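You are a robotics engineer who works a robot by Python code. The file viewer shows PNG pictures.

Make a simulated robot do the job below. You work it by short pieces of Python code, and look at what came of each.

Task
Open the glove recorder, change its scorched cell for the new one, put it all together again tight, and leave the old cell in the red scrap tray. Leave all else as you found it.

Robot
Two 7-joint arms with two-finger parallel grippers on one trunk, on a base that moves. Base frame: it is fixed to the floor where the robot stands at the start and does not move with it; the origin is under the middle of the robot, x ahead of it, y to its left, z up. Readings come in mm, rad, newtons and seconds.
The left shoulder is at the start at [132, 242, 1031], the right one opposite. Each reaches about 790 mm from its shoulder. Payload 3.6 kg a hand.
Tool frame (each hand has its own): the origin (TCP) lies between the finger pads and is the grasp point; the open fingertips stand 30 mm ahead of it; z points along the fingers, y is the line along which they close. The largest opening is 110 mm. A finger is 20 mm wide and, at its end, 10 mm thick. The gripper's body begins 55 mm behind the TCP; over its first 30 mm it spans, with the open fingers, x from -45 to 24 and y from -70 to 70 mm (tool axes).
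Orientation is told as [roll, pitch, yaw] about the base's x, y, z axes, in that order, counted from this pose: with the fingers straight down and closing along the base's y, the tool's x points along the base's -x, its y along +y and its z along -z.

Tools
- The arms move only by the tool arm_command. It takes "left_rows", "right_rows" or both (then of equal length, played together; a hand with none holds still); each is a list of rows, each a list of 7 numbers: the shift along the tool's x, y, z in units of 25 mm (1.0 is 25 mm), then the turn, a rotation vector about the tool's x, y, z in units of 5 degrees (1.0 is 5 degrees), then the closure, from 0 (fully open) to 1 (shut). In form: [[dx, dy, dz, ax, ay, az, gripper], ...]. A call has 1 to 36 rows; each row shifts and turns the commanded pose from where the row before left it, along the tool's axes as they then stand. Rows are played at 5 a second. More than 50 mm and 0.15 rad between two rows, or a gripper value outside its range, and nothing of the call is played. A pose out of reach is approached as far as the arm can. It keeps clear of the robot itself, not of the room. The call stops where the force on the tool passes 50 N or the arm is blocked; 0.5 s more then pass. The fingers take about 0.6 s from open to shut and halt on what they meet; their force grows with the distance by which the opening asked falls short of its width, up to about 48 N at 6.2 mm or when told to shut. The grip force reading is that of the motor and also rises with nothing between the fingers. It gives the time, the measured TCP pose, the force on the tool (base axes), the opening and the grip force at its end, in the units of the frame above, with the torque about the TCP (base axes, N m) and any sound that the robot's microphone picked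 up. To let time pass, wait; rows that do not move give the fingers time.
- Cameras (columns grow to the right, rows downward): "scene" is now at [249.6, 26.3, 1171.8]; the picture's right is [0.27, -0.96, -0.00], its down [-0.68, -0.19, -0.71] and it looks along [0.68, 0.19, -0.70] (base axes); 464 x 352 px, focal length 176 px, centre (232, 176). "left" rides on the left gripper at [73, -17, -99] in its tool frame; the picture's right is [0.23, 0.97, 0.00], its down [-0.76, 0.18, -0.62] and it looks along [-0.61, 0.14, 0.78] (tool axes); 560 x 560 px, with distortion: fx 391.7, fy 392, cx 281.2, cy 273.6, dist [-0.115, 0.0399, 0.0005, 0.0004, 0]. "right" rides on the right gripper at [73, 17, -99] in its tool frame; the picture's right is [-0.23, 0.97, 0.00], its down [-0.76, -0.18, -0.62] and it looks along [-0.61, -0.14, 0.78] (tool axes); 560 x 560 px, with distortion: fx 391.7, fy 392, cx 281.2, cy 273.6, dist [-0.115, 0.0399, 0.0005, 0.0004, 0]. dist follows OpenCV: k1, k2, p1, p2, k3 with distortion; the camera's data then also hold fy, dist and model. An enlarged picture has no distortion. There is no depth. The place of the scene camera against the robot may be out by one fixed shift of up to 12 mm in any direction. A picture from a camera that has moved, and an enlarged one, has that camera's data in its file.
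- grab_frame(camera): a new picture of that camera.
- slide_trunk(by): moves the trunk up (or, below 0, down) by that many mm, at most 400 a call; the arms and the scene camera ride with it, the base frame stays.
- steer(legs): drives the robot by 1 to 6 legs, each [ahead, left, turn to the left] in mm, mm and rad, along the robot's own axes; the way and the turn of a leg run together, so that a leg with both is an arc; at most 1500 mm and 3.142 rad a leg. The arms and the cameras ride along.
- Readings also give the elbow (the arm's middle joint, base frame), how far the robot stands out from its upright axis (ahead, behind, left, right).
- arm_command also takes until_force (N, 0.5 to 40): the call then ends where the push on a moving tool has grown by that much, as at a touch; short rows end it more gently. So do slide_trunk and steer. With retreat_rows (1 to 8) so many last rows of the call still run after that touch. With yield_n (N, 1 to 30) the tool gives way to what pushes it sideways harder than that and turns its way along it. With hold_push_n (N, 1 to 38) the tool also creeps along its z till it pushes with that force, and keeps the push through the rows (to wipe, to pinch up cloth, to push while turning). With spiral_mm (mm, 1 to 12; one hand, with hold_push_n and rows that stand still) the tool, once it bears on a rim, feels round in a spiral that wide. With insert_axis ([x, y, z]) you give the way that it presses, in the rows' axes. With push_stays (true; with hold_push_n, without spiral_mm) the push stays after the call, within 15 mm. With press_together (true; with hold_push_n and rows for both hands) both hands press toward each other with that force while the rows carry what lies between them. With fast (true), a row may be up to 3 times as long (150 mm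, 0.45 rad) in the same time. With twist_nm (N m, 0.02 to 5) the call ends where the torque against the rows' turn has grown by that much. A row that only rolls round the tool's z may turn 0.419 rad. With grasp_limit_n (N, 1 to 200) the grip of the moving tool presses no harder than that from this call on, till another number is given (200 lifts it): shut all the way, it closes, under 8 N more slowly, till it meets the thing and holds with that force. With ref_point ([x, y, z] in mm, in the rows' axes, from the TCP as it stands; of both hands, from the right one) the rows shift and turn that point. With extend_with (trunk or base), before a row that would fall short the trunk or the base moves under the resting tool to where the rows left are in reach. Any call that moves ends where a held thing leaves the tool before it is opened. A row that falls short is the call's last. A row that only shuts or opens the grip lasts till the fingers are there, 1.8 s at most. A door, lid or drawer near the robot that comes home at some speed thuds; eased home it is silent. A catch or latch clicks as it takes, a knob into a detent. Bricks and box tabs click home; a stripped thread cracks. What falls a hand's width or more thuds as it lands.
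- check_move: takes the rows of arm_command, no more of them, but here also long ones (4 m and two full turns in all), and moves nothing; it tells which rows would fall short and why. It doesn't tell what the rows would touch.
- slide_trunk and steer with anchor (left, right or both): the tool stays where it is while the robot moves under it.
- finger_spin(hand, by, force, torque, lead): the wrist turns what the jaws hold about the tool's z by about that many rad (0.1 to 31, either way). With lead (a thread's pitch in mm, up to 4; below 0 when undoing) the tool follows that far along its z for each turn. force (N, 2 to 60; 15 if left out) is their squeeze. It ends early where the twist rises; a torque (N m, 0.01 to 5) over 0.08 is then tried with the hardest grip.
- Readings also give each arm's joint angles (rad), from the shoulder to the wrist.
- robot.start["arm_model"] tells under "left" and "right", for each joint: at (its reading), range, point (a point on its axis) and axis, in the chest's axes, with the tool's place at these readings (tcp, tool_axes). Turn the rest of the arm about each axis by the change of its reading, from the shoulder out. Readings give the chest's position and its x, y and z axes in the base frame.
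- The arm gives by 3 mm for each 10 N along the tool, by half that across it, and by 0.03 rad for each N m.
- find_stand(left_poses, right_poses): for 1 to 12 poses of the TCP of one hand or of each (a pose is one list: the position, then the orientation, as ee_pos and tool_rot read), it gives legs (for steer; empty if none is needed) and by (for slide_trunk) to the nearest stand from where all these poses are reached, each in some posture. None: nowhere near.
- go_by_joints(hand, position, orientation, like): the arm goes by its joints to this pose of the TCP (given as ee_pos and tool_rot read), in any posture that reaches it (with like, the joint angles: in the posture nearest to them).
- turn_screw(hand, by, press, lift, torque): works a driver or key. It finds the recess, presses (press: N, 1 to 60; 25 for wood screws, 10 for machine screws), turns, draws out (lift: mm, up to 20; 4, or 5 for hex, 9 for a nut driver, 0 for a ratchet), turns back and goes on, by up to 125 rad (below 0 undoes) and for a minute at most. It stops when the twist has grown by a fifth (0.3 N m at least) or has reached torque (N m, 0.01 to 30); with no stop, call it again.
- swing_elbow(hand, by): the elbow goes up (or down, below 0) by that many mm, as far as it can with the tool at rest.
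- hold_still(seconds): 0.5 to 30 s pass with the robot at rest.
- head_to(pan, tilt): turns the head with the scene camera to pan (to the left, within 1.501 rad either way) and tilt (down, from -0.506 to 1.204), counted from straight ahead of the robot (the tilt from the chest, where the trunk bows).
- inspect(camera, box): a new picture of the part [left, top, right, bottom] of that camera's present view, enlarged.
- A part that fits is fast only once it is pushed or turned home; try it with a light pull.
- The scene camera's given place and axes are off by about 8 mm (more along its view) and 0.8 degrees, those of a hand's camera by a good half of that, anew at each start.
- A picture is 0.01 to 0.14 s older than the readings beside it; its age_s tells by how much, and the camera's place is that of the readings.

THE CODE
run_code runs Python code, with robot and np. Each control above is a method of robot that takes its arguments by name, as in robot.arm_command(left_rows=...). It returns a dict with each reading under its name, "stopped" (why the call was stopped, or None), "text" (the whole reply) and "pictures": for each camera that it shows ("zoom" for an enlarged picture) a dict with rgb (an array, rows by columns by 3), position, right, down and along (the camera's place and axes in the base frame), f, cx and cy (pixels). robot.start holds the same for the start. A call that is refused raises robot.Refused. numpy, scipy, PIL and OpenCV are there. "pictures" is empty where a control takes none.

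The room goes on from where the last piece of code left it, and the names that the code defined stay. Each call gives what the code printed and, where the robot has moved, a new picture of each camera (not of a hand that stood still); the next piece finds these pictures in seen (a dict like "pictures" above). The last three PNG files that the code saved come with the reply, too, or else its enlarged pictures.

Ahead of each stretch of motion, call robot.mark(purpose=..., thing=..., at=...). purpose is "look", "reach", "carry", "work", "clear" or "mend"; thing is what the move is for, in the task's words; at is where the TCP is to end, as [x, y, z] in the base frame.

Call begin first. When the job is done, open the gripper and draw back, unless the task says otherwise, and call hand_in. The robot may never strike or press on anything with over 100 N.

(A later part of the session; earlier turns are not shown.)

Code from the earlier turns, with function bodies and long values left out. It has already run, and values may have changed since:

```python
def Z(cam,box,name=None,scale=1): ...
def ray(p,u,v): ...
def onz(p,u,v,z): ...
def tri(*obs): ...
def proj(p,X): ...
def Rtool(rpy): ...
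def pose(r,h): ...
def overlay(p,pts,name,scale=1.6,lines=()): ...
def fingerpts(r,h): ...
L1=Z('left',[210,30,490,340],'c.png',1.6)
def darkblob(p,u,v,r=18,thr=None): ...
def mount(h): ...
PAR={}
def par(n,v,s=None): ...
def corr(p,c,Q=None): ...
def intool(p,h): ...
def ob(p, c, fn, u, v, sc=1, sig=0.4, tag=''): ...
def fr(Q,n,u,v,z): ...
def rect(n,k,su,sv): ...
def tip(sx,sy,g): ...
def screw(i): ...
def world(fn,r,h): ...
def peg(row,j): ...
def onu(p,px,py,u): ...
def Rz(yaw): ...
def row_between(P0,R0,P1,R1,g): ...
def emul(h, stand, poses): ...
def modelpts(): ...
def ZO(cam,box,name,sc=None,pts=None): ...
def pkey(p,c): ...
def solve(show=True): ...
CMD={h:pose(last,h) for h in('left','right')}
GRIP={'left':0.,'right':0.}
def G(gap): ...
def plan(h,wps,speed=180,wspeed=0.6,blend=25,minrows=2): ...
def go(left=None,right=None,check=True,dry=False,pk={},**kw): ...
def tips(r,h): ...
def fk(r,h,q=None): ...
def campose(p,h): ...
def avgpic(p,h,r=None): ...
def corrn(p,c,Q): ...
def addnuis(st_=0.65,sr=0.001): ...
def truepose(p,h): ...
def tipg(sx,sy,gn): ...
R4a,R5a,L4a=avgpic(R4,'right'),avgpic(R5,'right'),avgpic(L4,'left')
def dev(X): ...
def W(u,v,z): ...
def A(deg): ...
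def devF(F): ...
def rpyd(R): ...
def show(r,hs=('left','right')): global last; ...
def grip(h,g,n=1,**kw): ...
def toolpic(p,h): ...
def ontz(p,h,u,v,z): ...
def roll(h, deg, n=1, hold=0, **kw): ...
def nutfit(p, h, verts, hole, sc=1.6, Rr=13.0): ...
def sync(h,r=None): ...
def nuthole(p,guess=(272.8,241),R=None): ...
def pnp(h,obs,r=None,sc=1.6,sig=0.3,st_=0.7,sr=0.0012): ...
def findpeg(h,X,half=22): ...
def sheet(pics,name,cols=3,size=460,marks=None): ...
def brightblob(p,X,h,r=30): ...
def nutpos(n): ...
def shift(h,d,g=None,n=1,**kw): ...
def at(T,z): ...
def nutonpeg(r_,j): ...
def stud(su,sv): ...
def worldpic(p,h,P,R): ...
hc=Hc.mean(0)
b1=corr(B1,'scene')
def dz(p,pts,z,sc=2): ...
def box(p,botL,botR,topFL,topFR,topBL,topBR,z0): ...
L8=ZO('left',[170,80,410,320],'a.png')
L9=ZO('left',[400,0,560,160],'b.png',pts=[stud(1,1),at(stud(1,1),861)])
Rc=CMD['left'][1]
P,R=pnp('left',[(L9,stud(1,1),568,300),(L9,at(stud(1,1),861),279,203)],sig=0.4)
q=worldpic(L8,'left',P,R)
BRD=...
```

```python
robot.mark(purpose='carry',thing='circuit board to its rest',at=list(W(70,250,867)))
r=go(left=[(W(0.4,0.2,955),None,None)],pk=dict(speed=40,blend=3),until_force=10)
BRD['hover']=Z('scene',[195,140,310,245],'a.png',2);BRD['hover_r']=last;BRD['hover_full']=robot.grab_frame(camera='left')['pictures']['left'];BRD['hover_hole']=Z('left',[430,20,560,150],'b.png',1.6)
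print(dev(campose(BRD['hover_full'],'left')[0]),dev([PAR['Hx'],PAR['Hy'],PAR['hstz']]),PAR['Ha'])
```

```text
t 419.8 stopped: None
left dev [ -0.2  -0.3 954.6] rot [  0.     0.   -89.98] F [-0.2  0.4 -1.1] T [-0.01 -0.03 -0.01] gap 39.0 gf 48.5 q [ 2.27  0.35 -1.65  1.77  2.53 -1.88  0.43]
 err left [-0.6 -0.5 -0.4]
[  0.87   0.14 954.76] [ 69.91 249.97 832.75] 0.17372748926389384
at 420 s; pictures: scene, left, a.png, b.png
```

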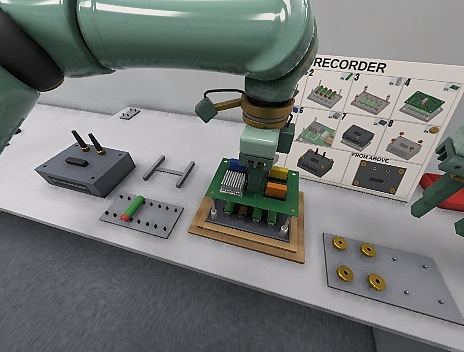

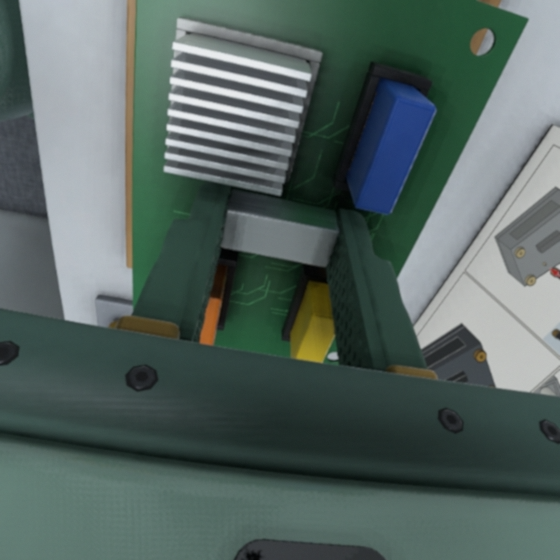

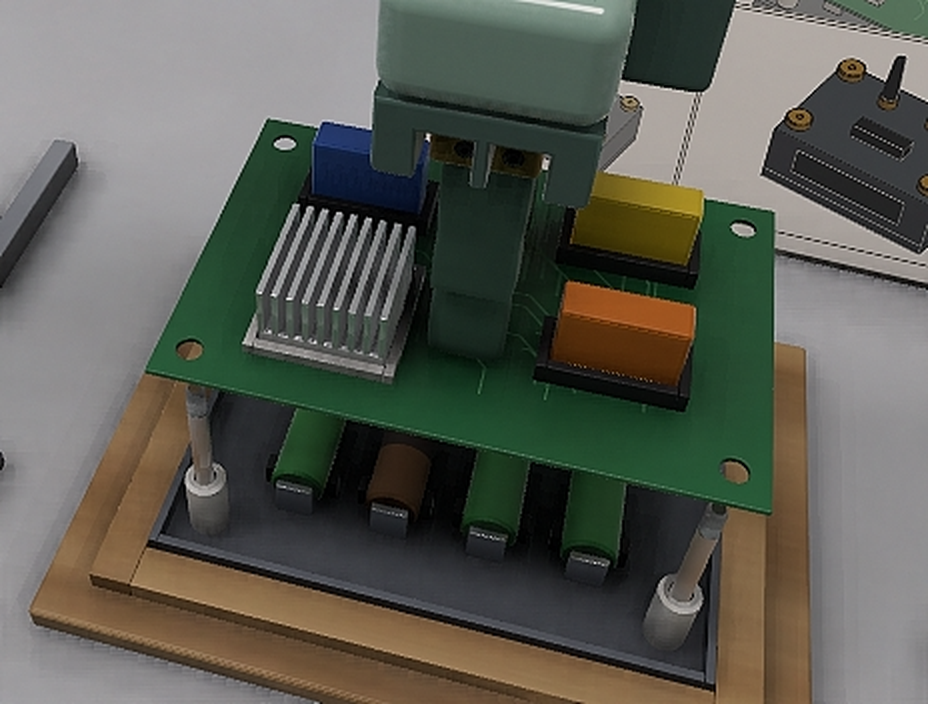

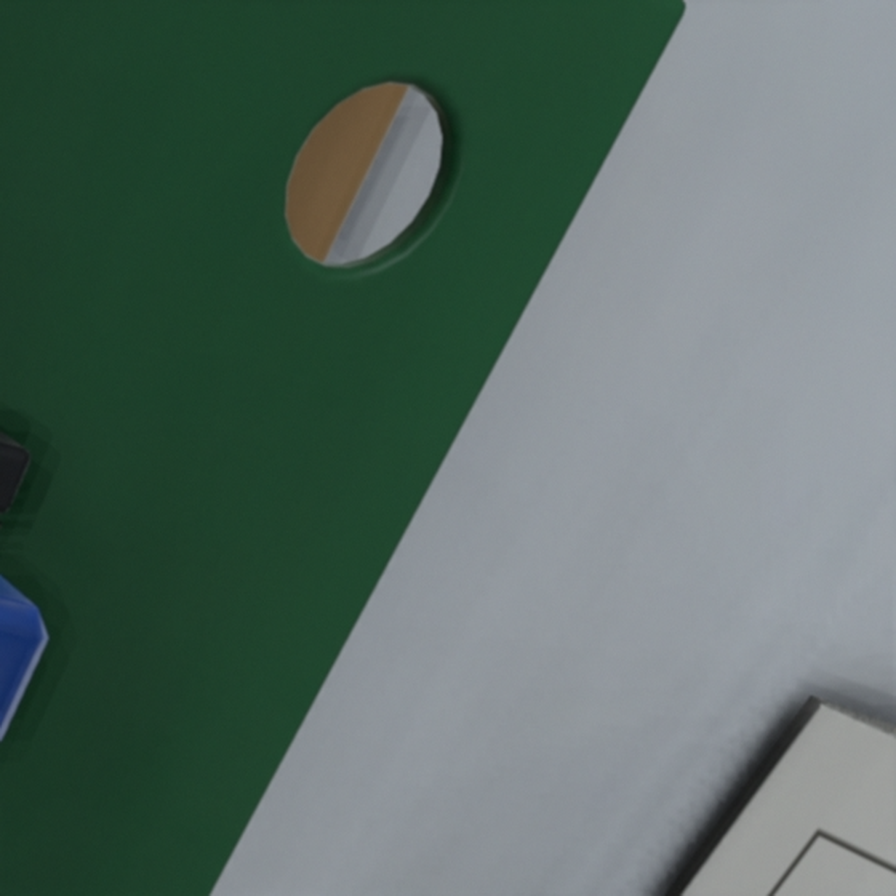

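```python
r=go(left=[(W(50,190,955),None,None),(W(70,250,925),None,None),(W(70,250,878),None,None)],pk=dict(blend=22,speed=150))
r=go(left=[(W(70,250,860),None,None)],pk=dict(speed=16,blend=1),until_force=3.5)
BRD['rest_r']=last;BRD['rest_full']=robot.grab_frame(camera='left')['pictures']['left'];BRD['rest_hole']=Z('left',[430,20,560,150])
C0=Z('scene',[200,165,305,245],'a.png',2)
C1=Z('scene',[212,178,290,237],'b.png',2)
C2=Z('scene',[95,180,190,250],'c.png',2)
```

```text
t 422.7 stopped: None
left dev [ 72.3 248.5 879.2] rot [  0.     0.   -89.98] F [-0.3 -0.  -0.9] T [ 0.02 -0.02 -0.02] gap 39.0 gf 47.8 q [ 2.02  0.94 -1.62  1.74  2.3  -1.97 -0.13]
 err left [ 2.3 -1.5  1.2]
t 424.4 stopped: stopped in row 6 (left hand): the force on the tool changed by as much as was asked; the commanded pose now lies on the row's line, as far along as the tool got
left dev [ 71.9 250.  866.5] rot [  0.     0.   -89.98] F [-0.1  0.  -0.5] T [-0.07  0.01 -0.04] gap 39.0 gf 48.1 q [ 1.99  0.94 -1.62  1.74  2.27 -1.95 -0.14]
stopped in row 6 (left hand): the force on the tool changed by as much as was asked; the commanded pose now lies on the row's line, as far along as the tool got
{'stopped in row 6 (left hand)': "the force on the tool changed by as much as was asked; the commanded pose now lies on the row's line, as far along as the tool got"}
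 err left [ 1.9 -0.   6.5]
at 424 s; pictures: scene, left, a.png, b.png, c.png
```

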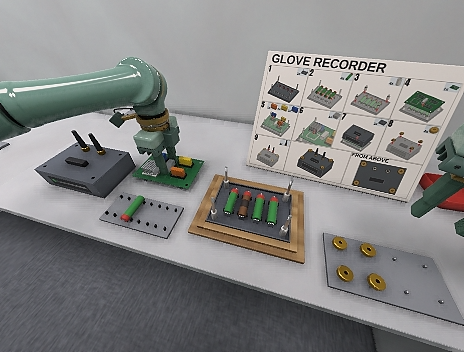

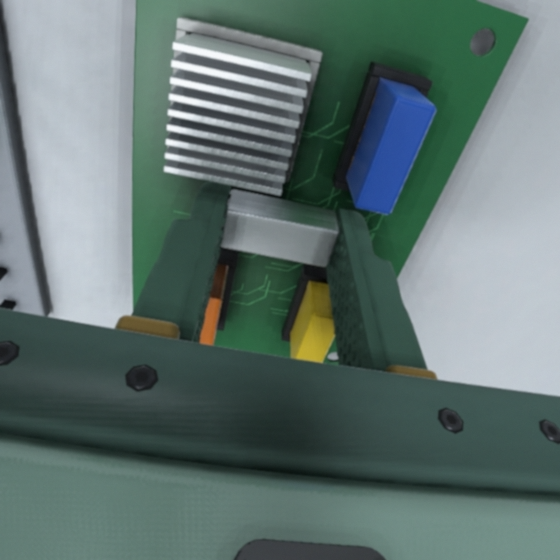

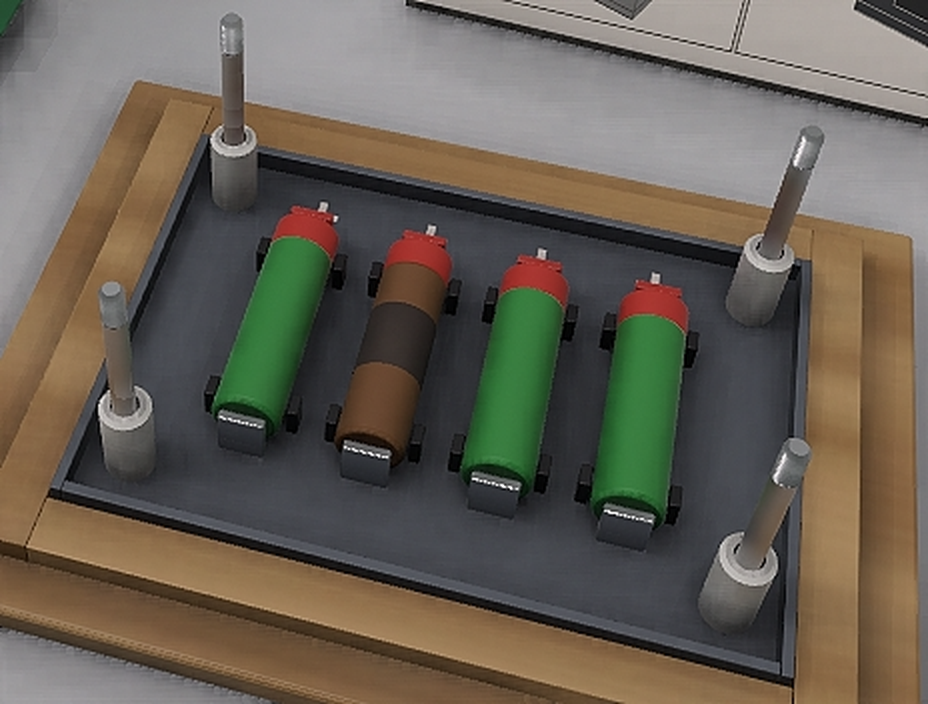

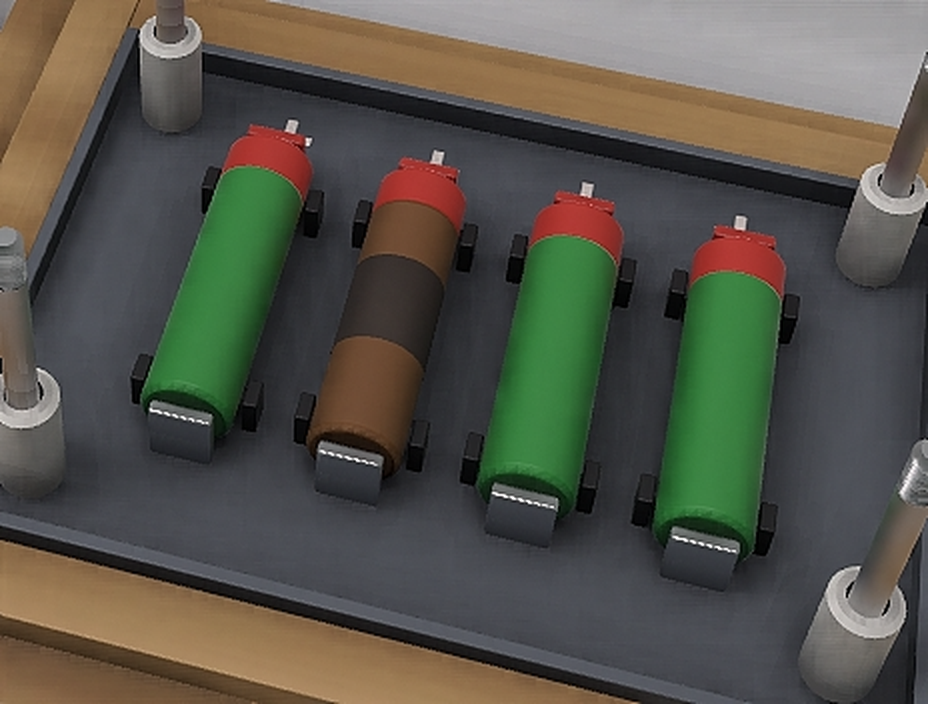

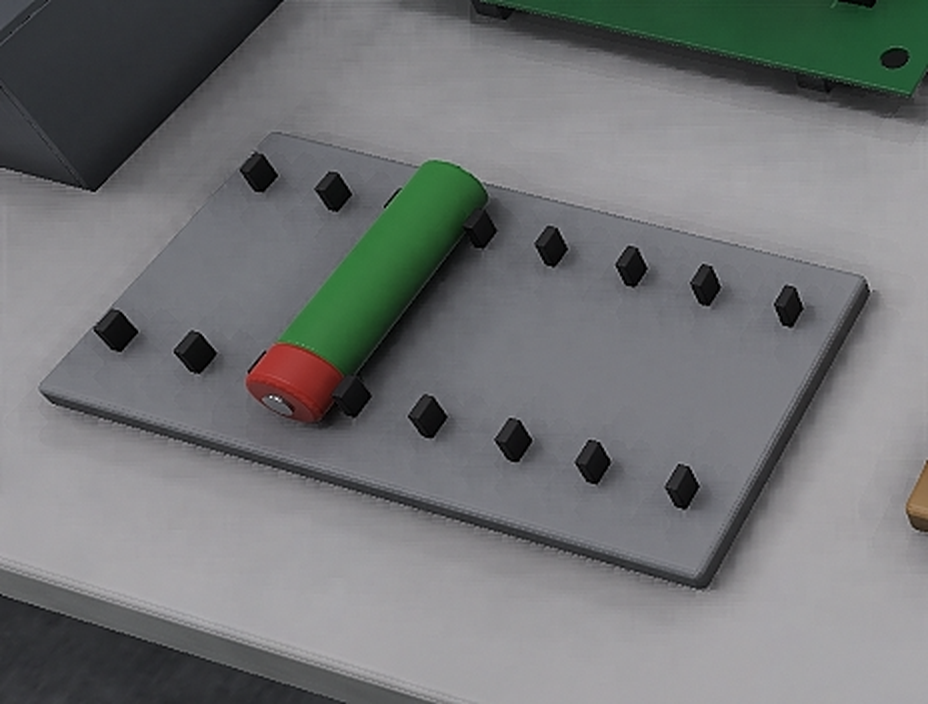

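```python
c0=corr(C0,'scene');c1=corr(C1,'scene');c2=corr(C2,'scene')
print('studs',dz(c0,((231,20),(110,288),(812,133),(797,446)),905))
print('spacer top',dev(onu(c0,233/2,142/2,45.5)),dev(onu(c0,125/2,406/2,-46.3)),'spacer w',dz(c0,((210,143),(257,145)),860))
print('floor',dev(onu(c0,235/2,210/2,46-7)),dev(onu(c0,131/2,480/2,-46-7)),dev(onu(c0,722/2,632/2,-53)))
for zf in(836,838):
    print(zf,'contact bottoms',dz(c1,((151,450),(210,462),(316,491),(377,505),(485,533),(550,547),(661,576),(729,590)),zf))
def cellfit(p,edges,r=9.0,sc=2,zc=None):
    """silhouette points of a cylinder lying along u: v of the axis for given zc"""
    out=[]
    for (u,v),side in edges:
        o,d_=ray(p,u/sc,v/sc);o=dev(o);d_=devF(d_);n=np.array([d_[2],-d_[1]]);n/=np.linalg.norm(n);n*=np.sign(n[0])
        # n.(c-o)= -side*r  ; side=+1 for the left (+v) edge
        out.append(round(o[1]+(-side*r-n[1]*(zc-o[2]))/n[0],1))
    return out
for zc in(845,847):
    print(zc,cellfit(c1,[((183,284),1),((268,314),-1),((342,319),1),((430,345),-1),((508,350),1),((599,370),-1),((676,390),1),((771,405),-1)],zc=zc))
print('new',cellfit(c2,[((345,262),1),((415,290),-1)],zc=835.3))
print('rack posts',dz(c2,((253,157),(329,176),(549,231),(631,251),(706,269),(790,291),(109,316),(190,336),(425,401),(512,425),(592,447),(683,470)),834))
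print('new cell nub',dz(c2,((277,404),),835.3),'far top',dz(c2,((466,167),),844))
l1=corrn(L1,'left',PAR);l4=corrn(L4a,'left',PAR)
for nm,obs in(('nub',((c2,277/2,404/2),(l1,545/1.6,163/1.6))),):
    X,e=tri(*obs);print(nm,dev(X),e)
print('l1',cellfit(l1,[((548,320),1),((476,310),-1)],zc=835.3,sc=1.6),'l4',cellfit(l4,[((185,412),1),((178,474),-1)],zc=835.3,sc=1.6))
print('l4 ends',dz(l4,((55,420),(88,425),(283,465)),842,1.6))
```

```text
studs [[45.3, 73.7, 905.0], [-45.7, 74.2, 905.0], [44.8, -73.5, 905.0], [-46.0, -73.4, 905.0]]
spacer top [ 45.54  73.98 858.28] [-46.26  73.56 859.98] spacer w [[41.9, 79.6, 860.0], [44.7, 66.7, 860.0]]
floor [ 39.04  71.77 836.94] [-52.96  71.12 838.24] [-53.04 -72.96 836.82]
836 contact bottoms [[-36.7, 53.4, 836.0], [-36.2, 42.0, 836.0], [-36.8, 21.5, 836.0], [-36.6, 10.0, 836.0], [-36.9, -10.1, 836.0], [-36.5, -22.0, 836.0], [-36.9, -42.1, 836.0], [-36.4, -54.1, 836.0]]
838 contact bottoms [[-37.8, 53.0, 838.0], [-37.3, 41.7, 838.0], [-38.0, 21.3, 838.0], [-37.8, 9.9, 838.0], [-38.1, -10.2, 838.0], [-37.7, -22.0, 838.0], [-38.1, -41.9, 838.0], [-37.6, -53.9, 838.0]]
845 [np.float64(47.2), np.float64(47.8), np.float64(15.6), np.float64(16.2), np.float64(-16.4), np.float64(-15.7), np.float64(-48.3), np.float64(-47.6)]
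847 [np.float64(46.8), np.float64(47.5), np.float64(15.4), np.float64(16.0), np.float64(-16.4), np.float64(-15.6), np.float64(-48.1), np.float64(-47.4)]
new [np.float64(261.0), np.float64(263.3)]
rack posts [[-48.1, 317.0, 834.0], [-48.1, 294.6, 834.0], [-48.1, 232.3, 834.0], [-48.0, 210.0, 834.0], [-47.8, 190.0, 834.0], [-48.1, 167.7, 834.0], [-96.9, 316.6, 834.0], [-96.4, 294.7, 834.0], [-96.5, 232.2, 834.0], [-96.6, 209.9, 834.0], [-96.6, 189.9, 834.0], [-96.2, 167.8, 834.0]]
new cell nub [[-106.6, 262.4, 835.3]] far top [[-42.4, 255.4, 844.0]]
nub [-107.63  259.71  838.5 ] [0.2, 0.2]
l1 [np.float64(260.1), np.float64(260.2)] l4 [np.float64(259.0), np.float64(259.3)]
l4 ends [[-106.9, 260.5, 842.0], [-97.7, 261.2, 842.0], [-41.9, 262.3, 842.0]]
at 424 s; pictures: none, as the robot has not moved
```

```python
BRD['rest']=(W(70,250,866.3),CMD['left'][1])
CMD['left']=BRD['rest']
robot.mark(purpose='clear',thing='circuit board',at=list(W(70,250,925)))
r=grip('left',G(50))
robot.mark(purpose='reach',thing='scorched cell',at=list(W(0,15.9,871)))
r=go(left=[(W(70,250,930),None,None),(W(-60,260,930),A(-10),G(34)),(W(-74,260.3,895),A(0),None)],
     right=[(W(-15,-90,975),A(-5),G(26)),(W(0,15.9,960),A(0),G(22)),(W(0,15.9,900),None,None)],pk=dict(blend=18))
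R10=ZO('right',[150,60,410,320],'a.png',pts=[W(u,v,854.2) for u in(-32.5,0,32.5) for v in(47.8,15.9,-16)])
L11=ZO('left',[150,60,410,320],'b.png',pts=[W(u,260.3,844.7) for u in(-106.5,-74,-41.5)])
print(dev(campose(R10,'right')[0]),dev(campose(L11,'left')[0]))
```

```text
t 425.0 stopped: None
left dev [ 70.7 249.5 866.8] rot [  0.     0.   -89.98] F [ 0.5 -0.9 -0.6] T [ 0.02 -0.01  0.02] gap 50.0 gf 0.1 q [ 1.99  0.94 -1.62  1.74  2.27 -1.95 -0.14]
left_mean force: [0.18, 0.13, -0.07] | right_mean force: [-0.65, 0.0, 0.26]
{'left_mean force': [0.18, 0.13, -0.07], 'right_mean force': [-0.65, 0.0, 0.26]}
t 428.8 stopped: None
left dev [-73.8 259.5 895.8] rot [ 0.06  0.06 -0.2 ] F [ 0.1  0.3 -0.3] T [0.01 0.02 0.  ] gap 33.9 gf 0.1 q [ 2.44  1.27 -1.96  2.31  2.4  -1.91  1.63]
right dev [  2.7  16.1 899.8] rot [-0.11 -0.34 -0.03] F [ 0.3 -0.6 -0.2] T [-0.01 -0.03 -0.02] gap 21.8 gf 0.1 q [ 2.31  0.01 -1.85  1.55 -1.61  1.58 -2.19]
 err left [ 0.2 -0.8  0.8]
 err right [ 2.7  0.2 -0.2]
[  1.88  16.46 899.54] [-73.77 260.04 896.61]
at 429 s; pictures: scene, right, left, a.png, b.png
```

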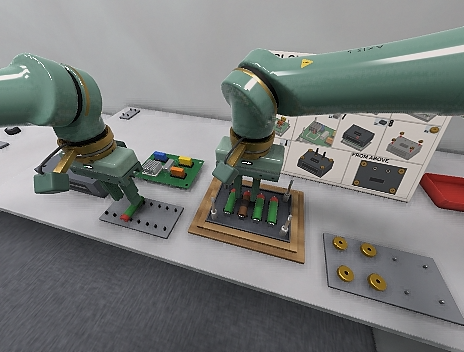

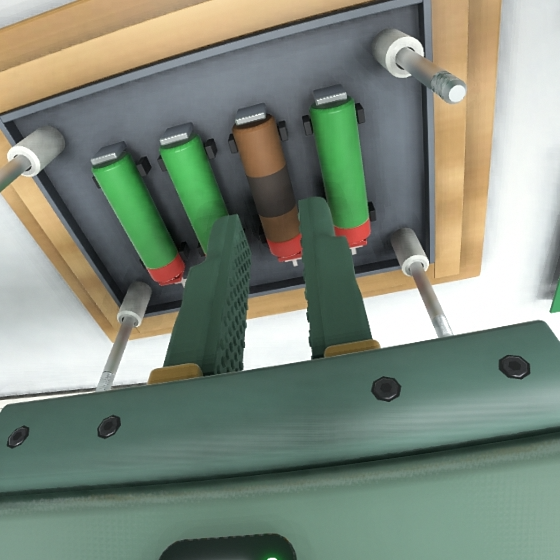

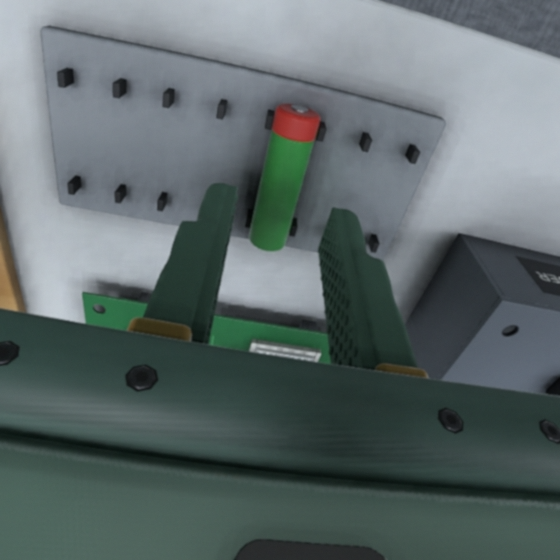

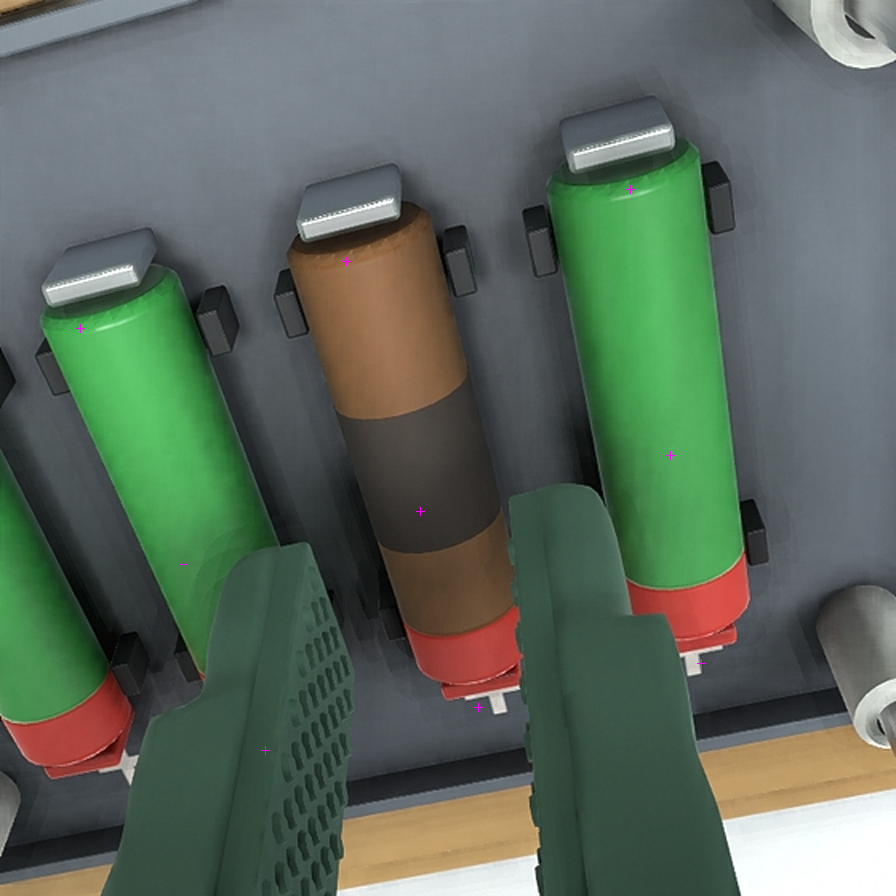

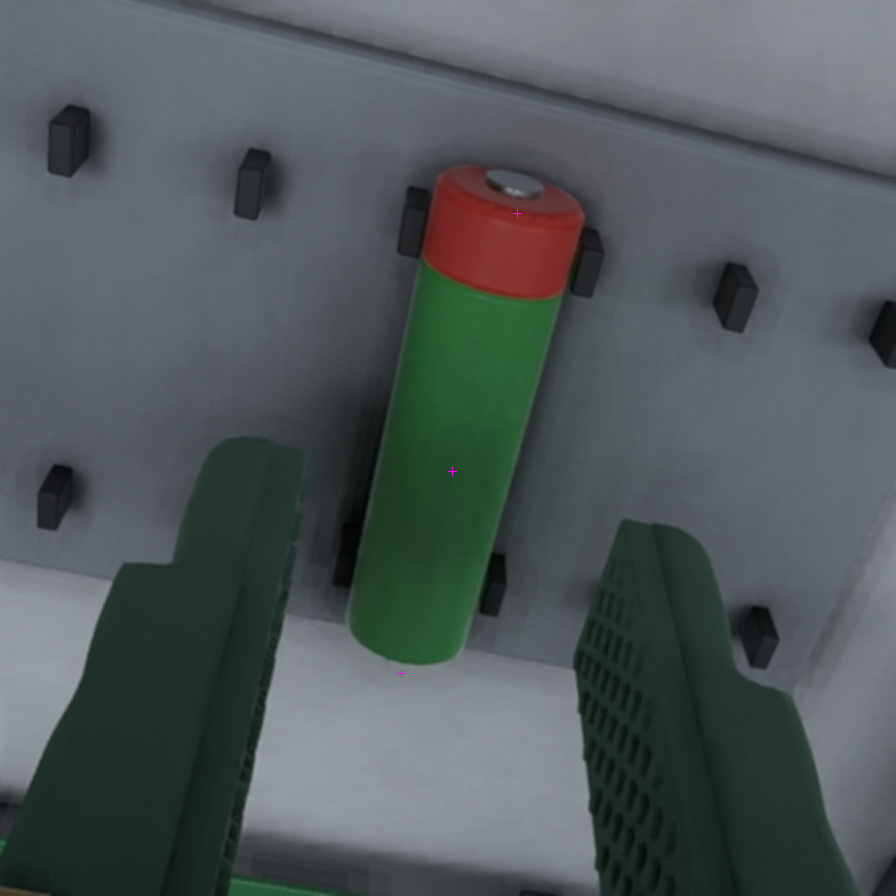

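```python
def celltool(p,h,pts,zc,r=9.2,sc=1.6):
    """pts: ((u,v),side) side=+1 for the +y edge. returns (x,y) of axis at each"""
    q=toolpic(p,h);out=[]
    for (u,v),side in pts:
        o,d_=ray(q,u/sc,v/sc);n=np.array([d_[2],-d_[1]]);n/=np.linalg.norm(n);n*=np.sign(n[0])
        y=o[1]+(-side*r-n[1]*(zc-o[2]))/n[0]
        t=((y-o[1])*d_[1]+(zc-o[2])*d_[2])/(d_[1]**2+d_[2]**2)
        out.append((round(o[0]+t*d_[0],1),round(y,2),side))
    return np.array(out)
print(celltool(R10,'right',[((293,280),-1),((338,412),-1),((382,548),-1),((436,235),1),((467,378),1),((502,510),1)],55))
print('left nb',celltool(R10,'right',[((552,215),-1),((580,370),-1),((702,185),1),((730,440),1)],55))
print('right nb',celltool(R10,'right',[((188,300),1),((268,525),1),((60,368),-1),((170,610),-1)],55))
print('new',celltool(L11,'left',[((421,262),-1),((385,440),-1),((352,590),-1),((563,297),1),((515,470),1),((470,625),1)],60.5))
R11=Z('right',[375,15,485,125],'a.png',1.6)
R12=Z('right',[20,220,180,400],'b.png',1.6)
S14=Z('scene',[212,165,290,225],'c.png',2)
```

```text
[[31.6   0.35 -1.  ]
 [14.3   0.73 -1.  ]
 [-6.1   0.87 -1.  ]
 [31.9  -0.27  1.  ]
 [13.8  -0.73  1.  ]
 [-5.6  -0.38  1.  ]]
left nb [[31.1  31.87 -1.  ]
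 [11.7  31.76 -1.  ]
 [30.7  30.83  1.  ]
 [-1.8  30.69  1.  ]]
right nb [[ 31.   -31.66   1.  ]
 [ -1.1  -32.16   1.  ]
 [ 28.6  -30.85  -1.  ]
 [ -7.7  -30.69  -1.  ]]
new [[ 22.     0.34  -1.  ]
 [ -1.9    0.64  -1.  ]
 [-25.9    0.57  -1.  ]
 [ 22.5   -0.2    1.  ]
 [ -1.2    0.02   1.  ]
 [-26.6   -0.02   1.  ]]
at 429 s; pictures: a.png, b.png, c.png
```

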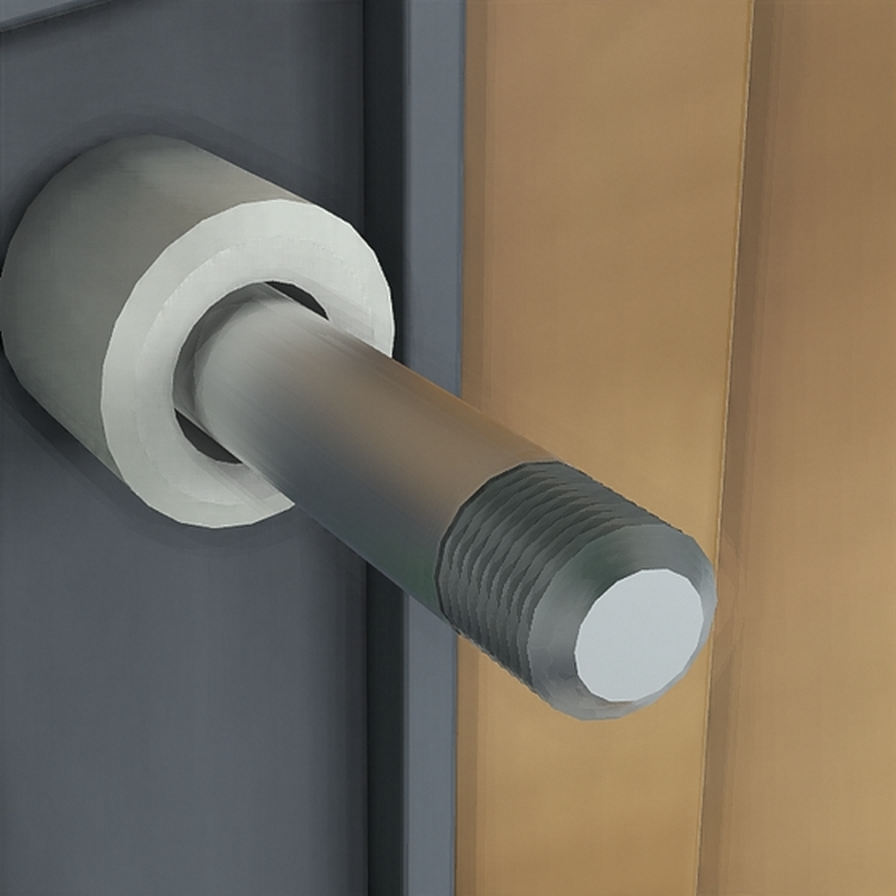

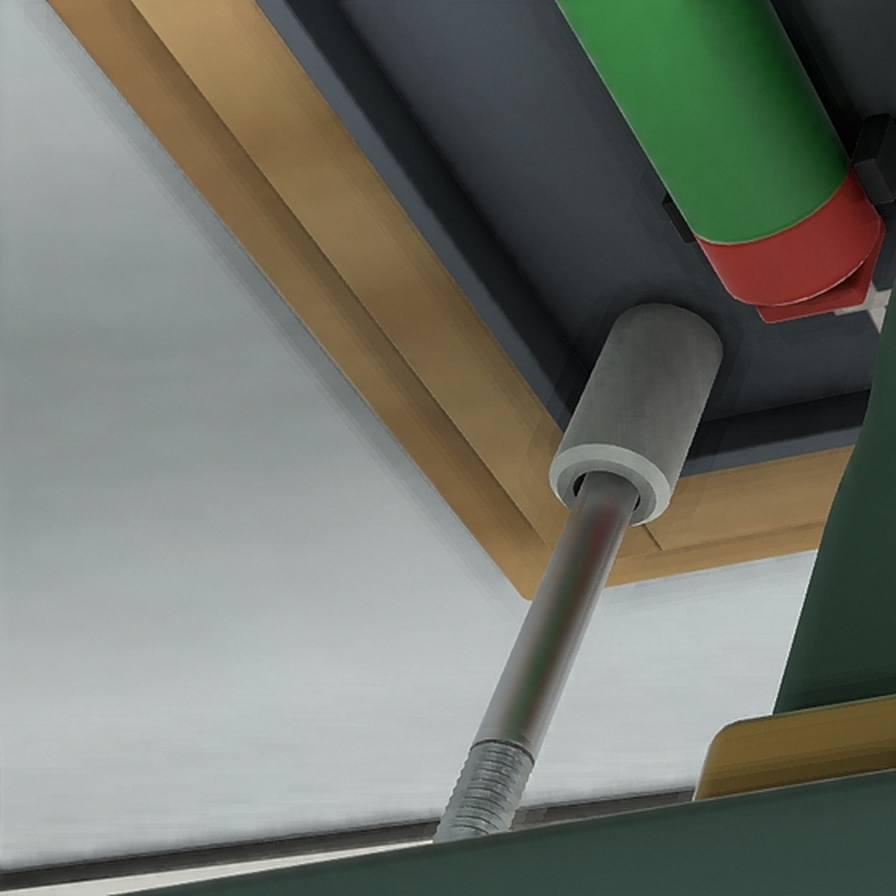

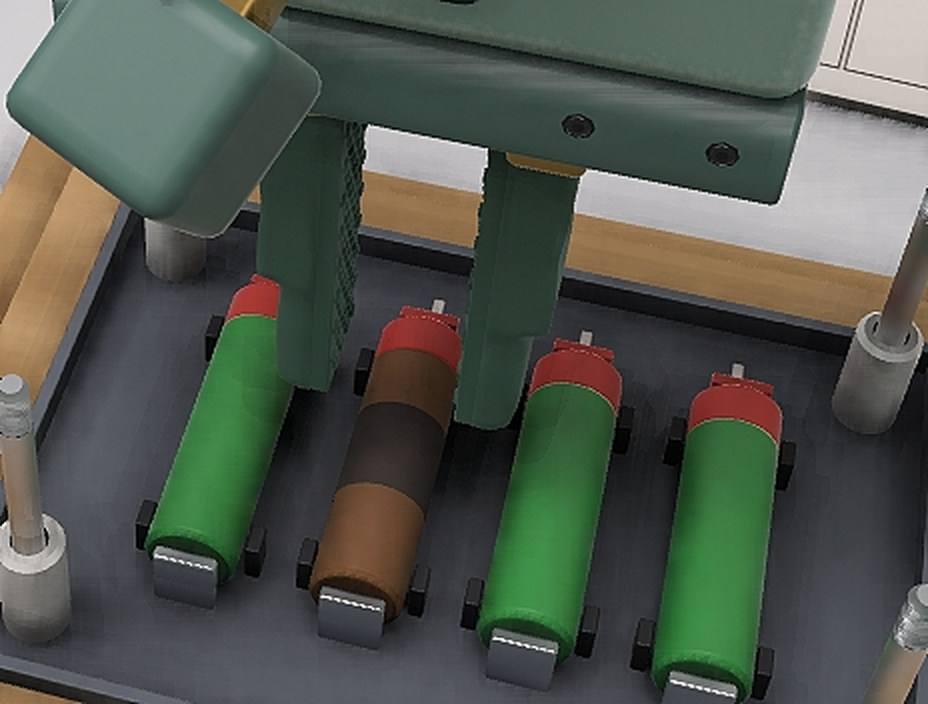

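```python
Rc=CMD['right'][1]
P,R=pnp('right',[(R11,stud(-1,1),638,635),(R11,at(stud(-1,1),859.7),249,363),(R12,at(stud(1,-1),859.7),609,489)],sig=0.4)
q=worldpic(R10,'right',P,R);s14=corr(S14,'scene')
print('studs in scene',dz(s14,((10,383),),905))
for nm,a_,b_ in(('plate2 bottom L',(398,163),(319,637)),('plate2 bottom R',(302,186),(378,649)),('plate2 top back L',(401,218),(323,587)),('plate2 top back R',(301,243),(386,600)),('plate1 top back L',(675,150),(155,545)),('plate1 top back R',(570,174),(219,557)),('red plate top R',(444,699),(461,314))):
    X,e=tri((q,a_[0]/1.6,a_[1]/1.6),(s14,b_[0]/2,b_[1]/2));print(nm,dev(X),e)
for zc in(842,843,844,845):
    print(zc,np.array(cellfit(q,[((552,215),-1),((702,185),1),((338,412),-1),((467,378),1),((60,368),-1),((188,300),1)],r=9,zc=zc,sc=1.6)),np.array(cellfit(c1,[((268,314),-1),((183,284),1),((430,345),-1),((342,319),1),((599,370),-1),((508,350),1)],r=9,zc=zc)))
```

```text
pnp [  1.58  16.48 901.77] [-0.1  -0.57 -0.1 ] cmd [  0.   15.9 900. ] res [-1.5 -1.8  2.5  1.6 -0.8  1.9]
studs in scene [[-45.6, 74.2, 905.0]]
plate2 bottom L [-35.32  21.81 832.9 ] [0.1, 0.1]
plate2 bottom R [-36.41  10.12 835.9 ] [0.1, 0.1]
plate2 top back L [-32.96  22.01 846.6 ] [0.1, 0.1]
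plate2 top back R [-33.48  10.03 848.1 ] [0.1, 0.1]
plate1 top back L [-32.93  54.17 847.2 ] [0.2, 0.2]
plate1 top back R [-33.82  41.84 849.5 ] [0.1, 0.1]
red plate top R [ 36.11   9.99 848.3 ] [0.4, 0.4]
842 [ 48.1  48.   16.   15.5 -16.5 -16.3] [ 48.3  47.9  16.4  16.  -15.8 -16.3]
843 [ 48.1  47.9  16.2  15.6 -16.1 -16. ] [ 48.1  47.7  16.3  15.9 -15.7 -16.3]
844 [ 48.1  47.8  16.4  15.7 -15.7 -15.7] [ 48.   47.4  16.3  15.7 -15.7 -16.3]
845 [ 48.1  47.6  16.6  15.7 -15.3 -15.4] [ 47.8  47.2  16.2  15.6 -15.7 -16.4]
at 429 s; pictures: none, as the robot has not moved
```

```python
CMD['right']=(W(1.7,16.4,901.0),Rc)
CMD['left']=(W(-73.8,260.0,896.3),CMD['left'][1])
r=go(right=[(W(0.3,16.05,890),None,None),(W(0.3,16.05,868.8),None,None)],left=[(W(-74.5,260.2,885),None,G(26)),(W(-74.5,260.2,861),None,None)],pk=dict(speed=25,blend=2),until_force=5)
R13=Z('right',[190,100,370,320],'a.png',1.6)
L12=Z('left',[190,100,370,320],'b.png',1.6)
print(dev(campose(R13,'right')[0]),dev(campose(L12,'left')[0]))
```

```text
t 430.7 stopped: None
left dev [-73.9 260.  861.7] rot [ 0.06  0.17 -0.09] F [ 0.2  0.1 -0.3] T [0.01 0.02 0.02] gap 26.1 gf 0.1 q [ 2.37  1.28 -2.01  2.33  2.24 -1.8   1.58]
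right dev [  0.2  16.6 869.2] rot [-0.11 -0.34 -0.14] F [ 0.6 -0.8 -1.2] T [ 0.01 -0.03  0.01] gap 21.8 gf 0.1 q [ 2.25  0.01 -1.88  1.57 -1.65  1.52 -2.13]
 err left [ 0.6 -0.2  0.7]
 err right [-0.1  0.6  0.4]
[  1.    15.58 868.12] [-74.38 260.35 861.11]
at 431 s; pictures: scene, right, left, a.png, b.png
```

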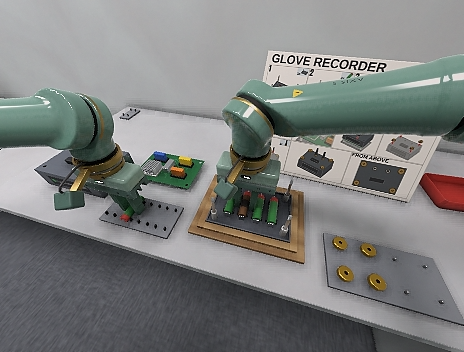

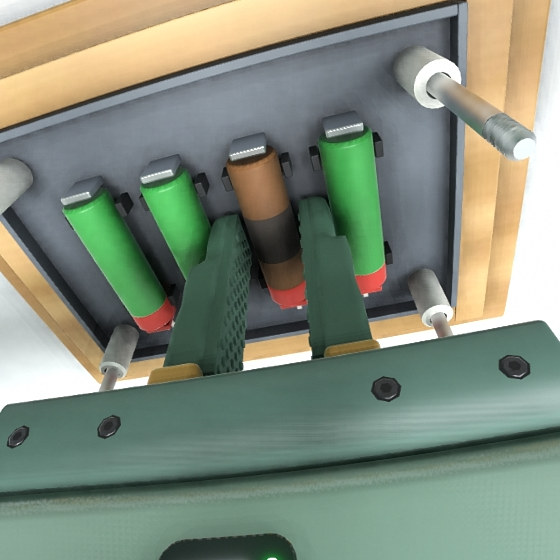

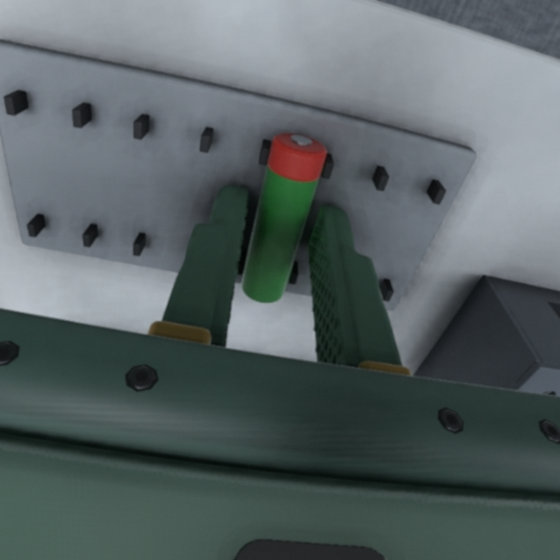

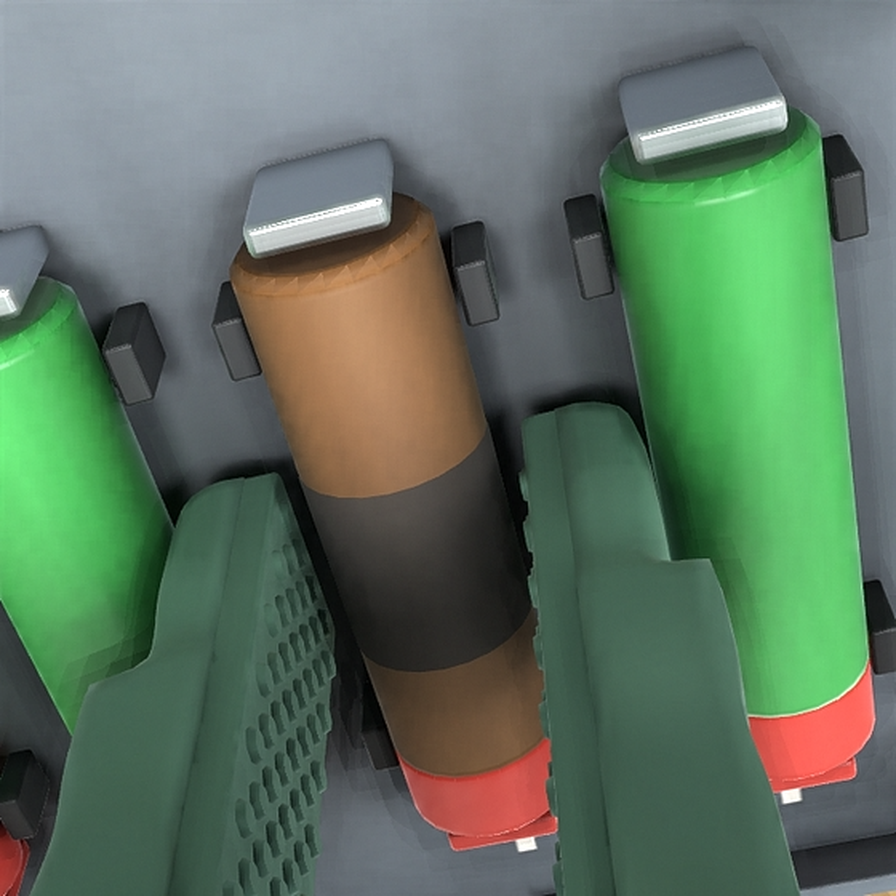

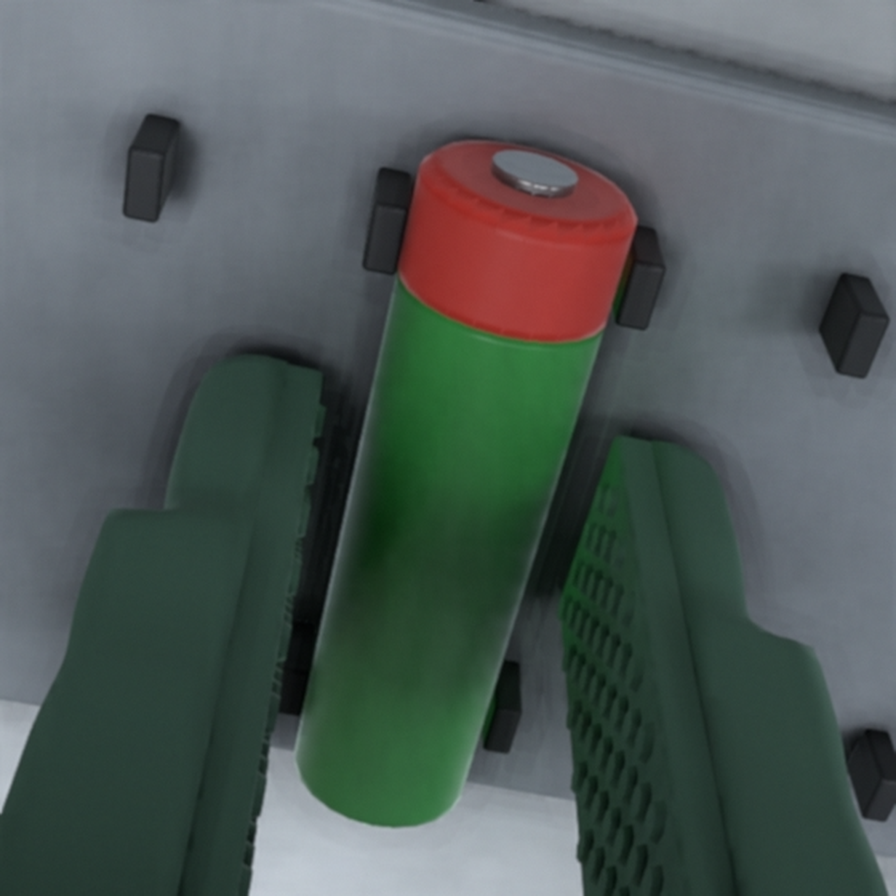

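```python
r=robot.arm_command(left_rows=[[0,0,0,0,0,0,1.]]*2,right_rows=[[0,0,0,0,0,0,1.]]*2,grasp_limit_n=40);GRIP['left']=GRIP['right']=1.;show(r)
robot.mark(purpose='work',thing='scorched cell',at=list(W(0.3,16,895)))
r=go(right=[(W(0.3,16.05,895),None,None)],pk=dict(speed=20,blend=1),until_force=25)
R14=Z('right',[190,100,370,320],'a.png',1.6)
L13=Z('left',[190,100,370,320],'b.png',1.6)
```

```text
t 431.8 stopped: None
left dev [-73.6 260.2 861.3] rot [ 0.17  0.29 -0.14] F [-0.5  0.8  0.1] T [ 0.01 -0.    0.01] gap 16.3 gf 35.6 q [ 2.36  1.27 -2.01  2.33  2.25 -1.8   1.58]
right dev [  0.4  16.7 868.9] rot [-0.11 -0.34 -0.14] F [1.1 0.7 1.4] T [0.04 0.01 0.  ] gap 16.6 gf 35.0 q [ 2.25  0.01 -1.88  1.57 -1.65  1.52 -2.13]
left_mean force: [0.18, 0.13, -0.26] | right_mean force: [0.71, 0.2, 1.42]
{'left_mean force': [0.18, 0.13, -0.26], 'right_mean force': [0.71, 0.2, 1.42]}
t 433.9 stopped: None
right dev [ -0.1  16.  894. ] rot [-0.11 -0.46 -0.03] F [-0.3 -0.7 -3.5] T [ 0.02 -0.07  0.03] gap 16.6 gf 35.4 q [ 2.3   0.01 -1.86  1.56 -1.62  1.57 -2.17]
 err right [-0.4 -0.1 -1. ]
at 434 s; pictures: scene, right, left, a.png, b.png
```

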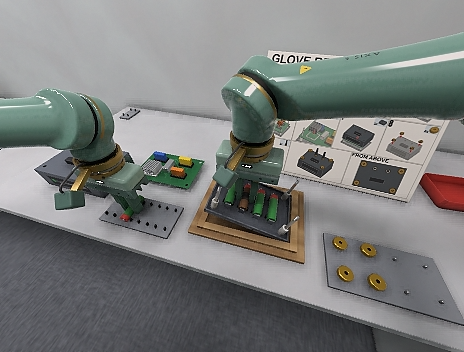

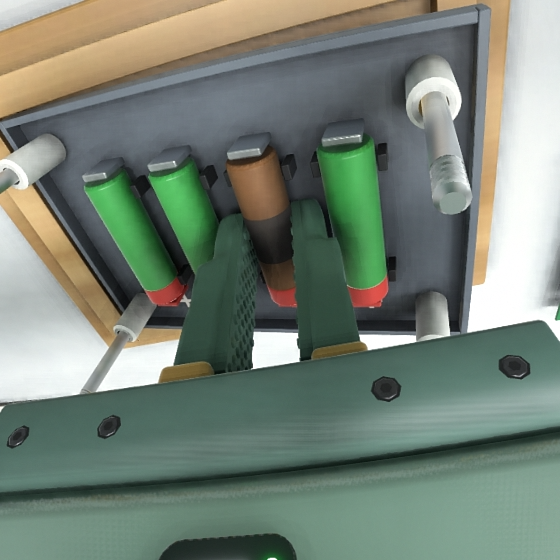

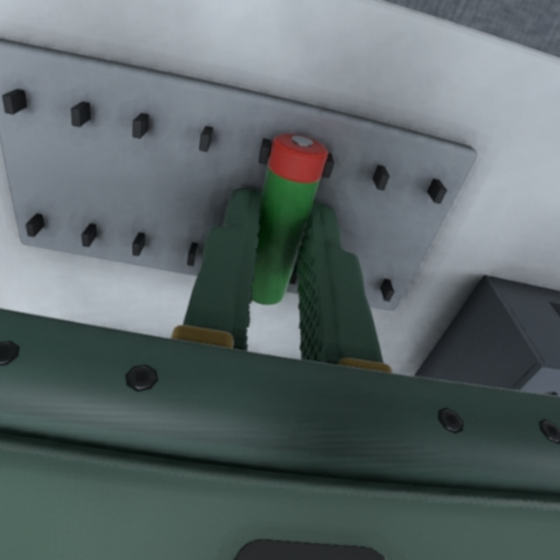

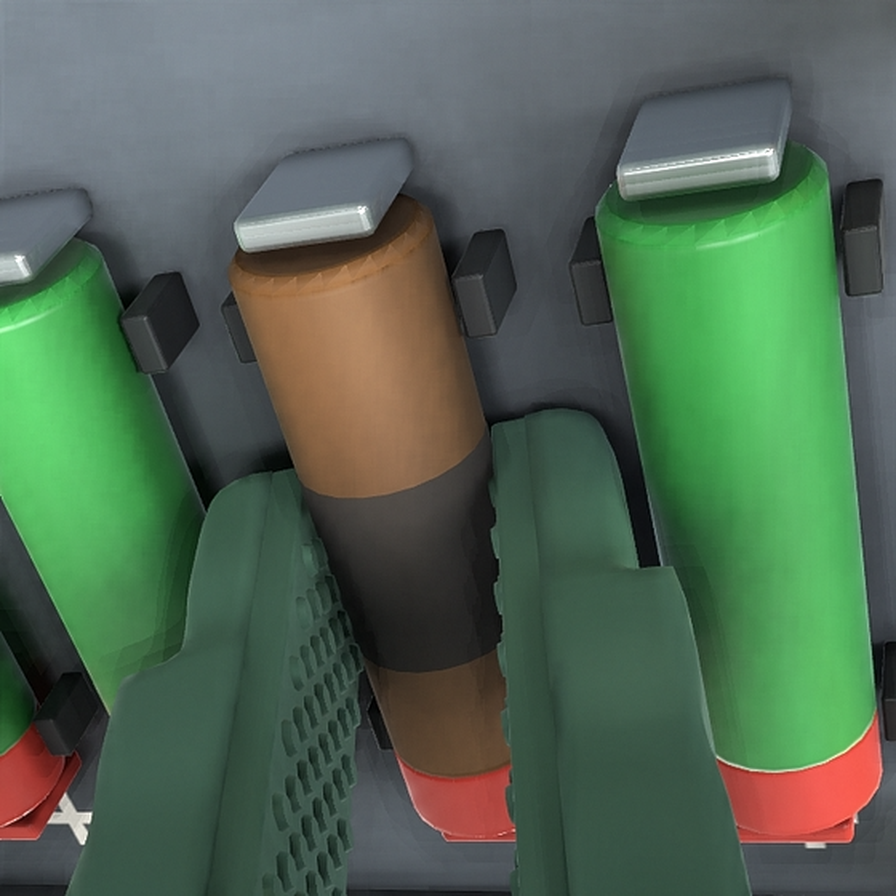

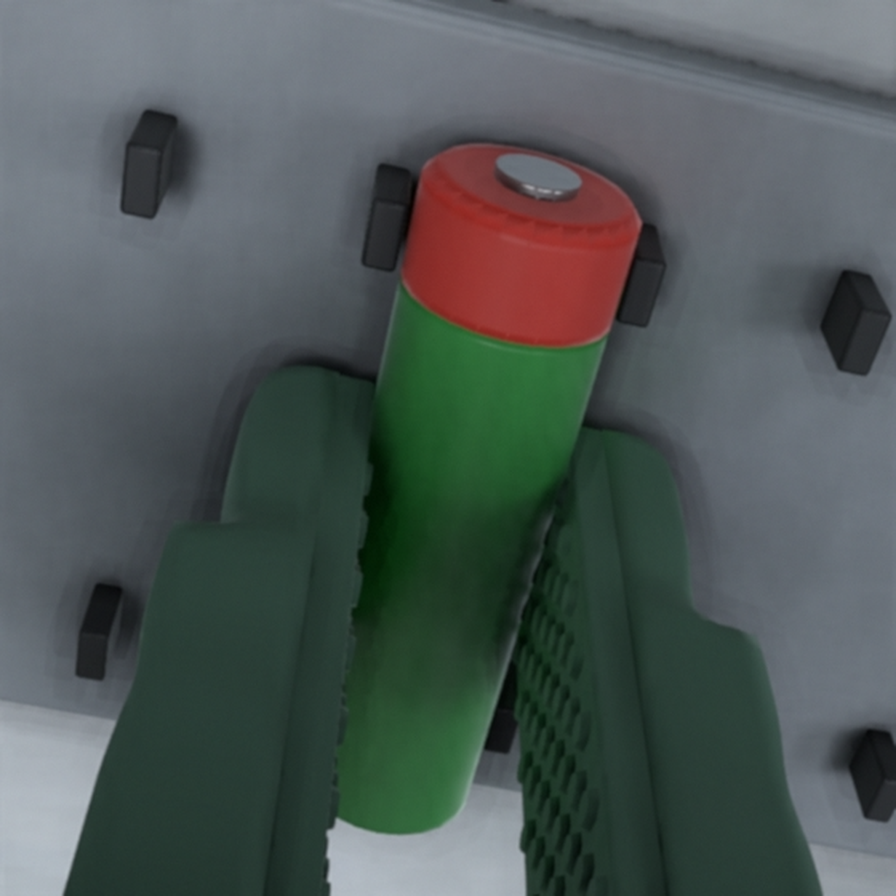

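```python
M0=Z('scene',[185,155,315,265],'a.png',2)
M1=Z('right',[330,0,560,230],'b.png',1.6)
M2=Z('right',[0,80,200,380],'c.png',1.6)
```

```text
at 434 s; pictures: a.png, b.png, c.png
```

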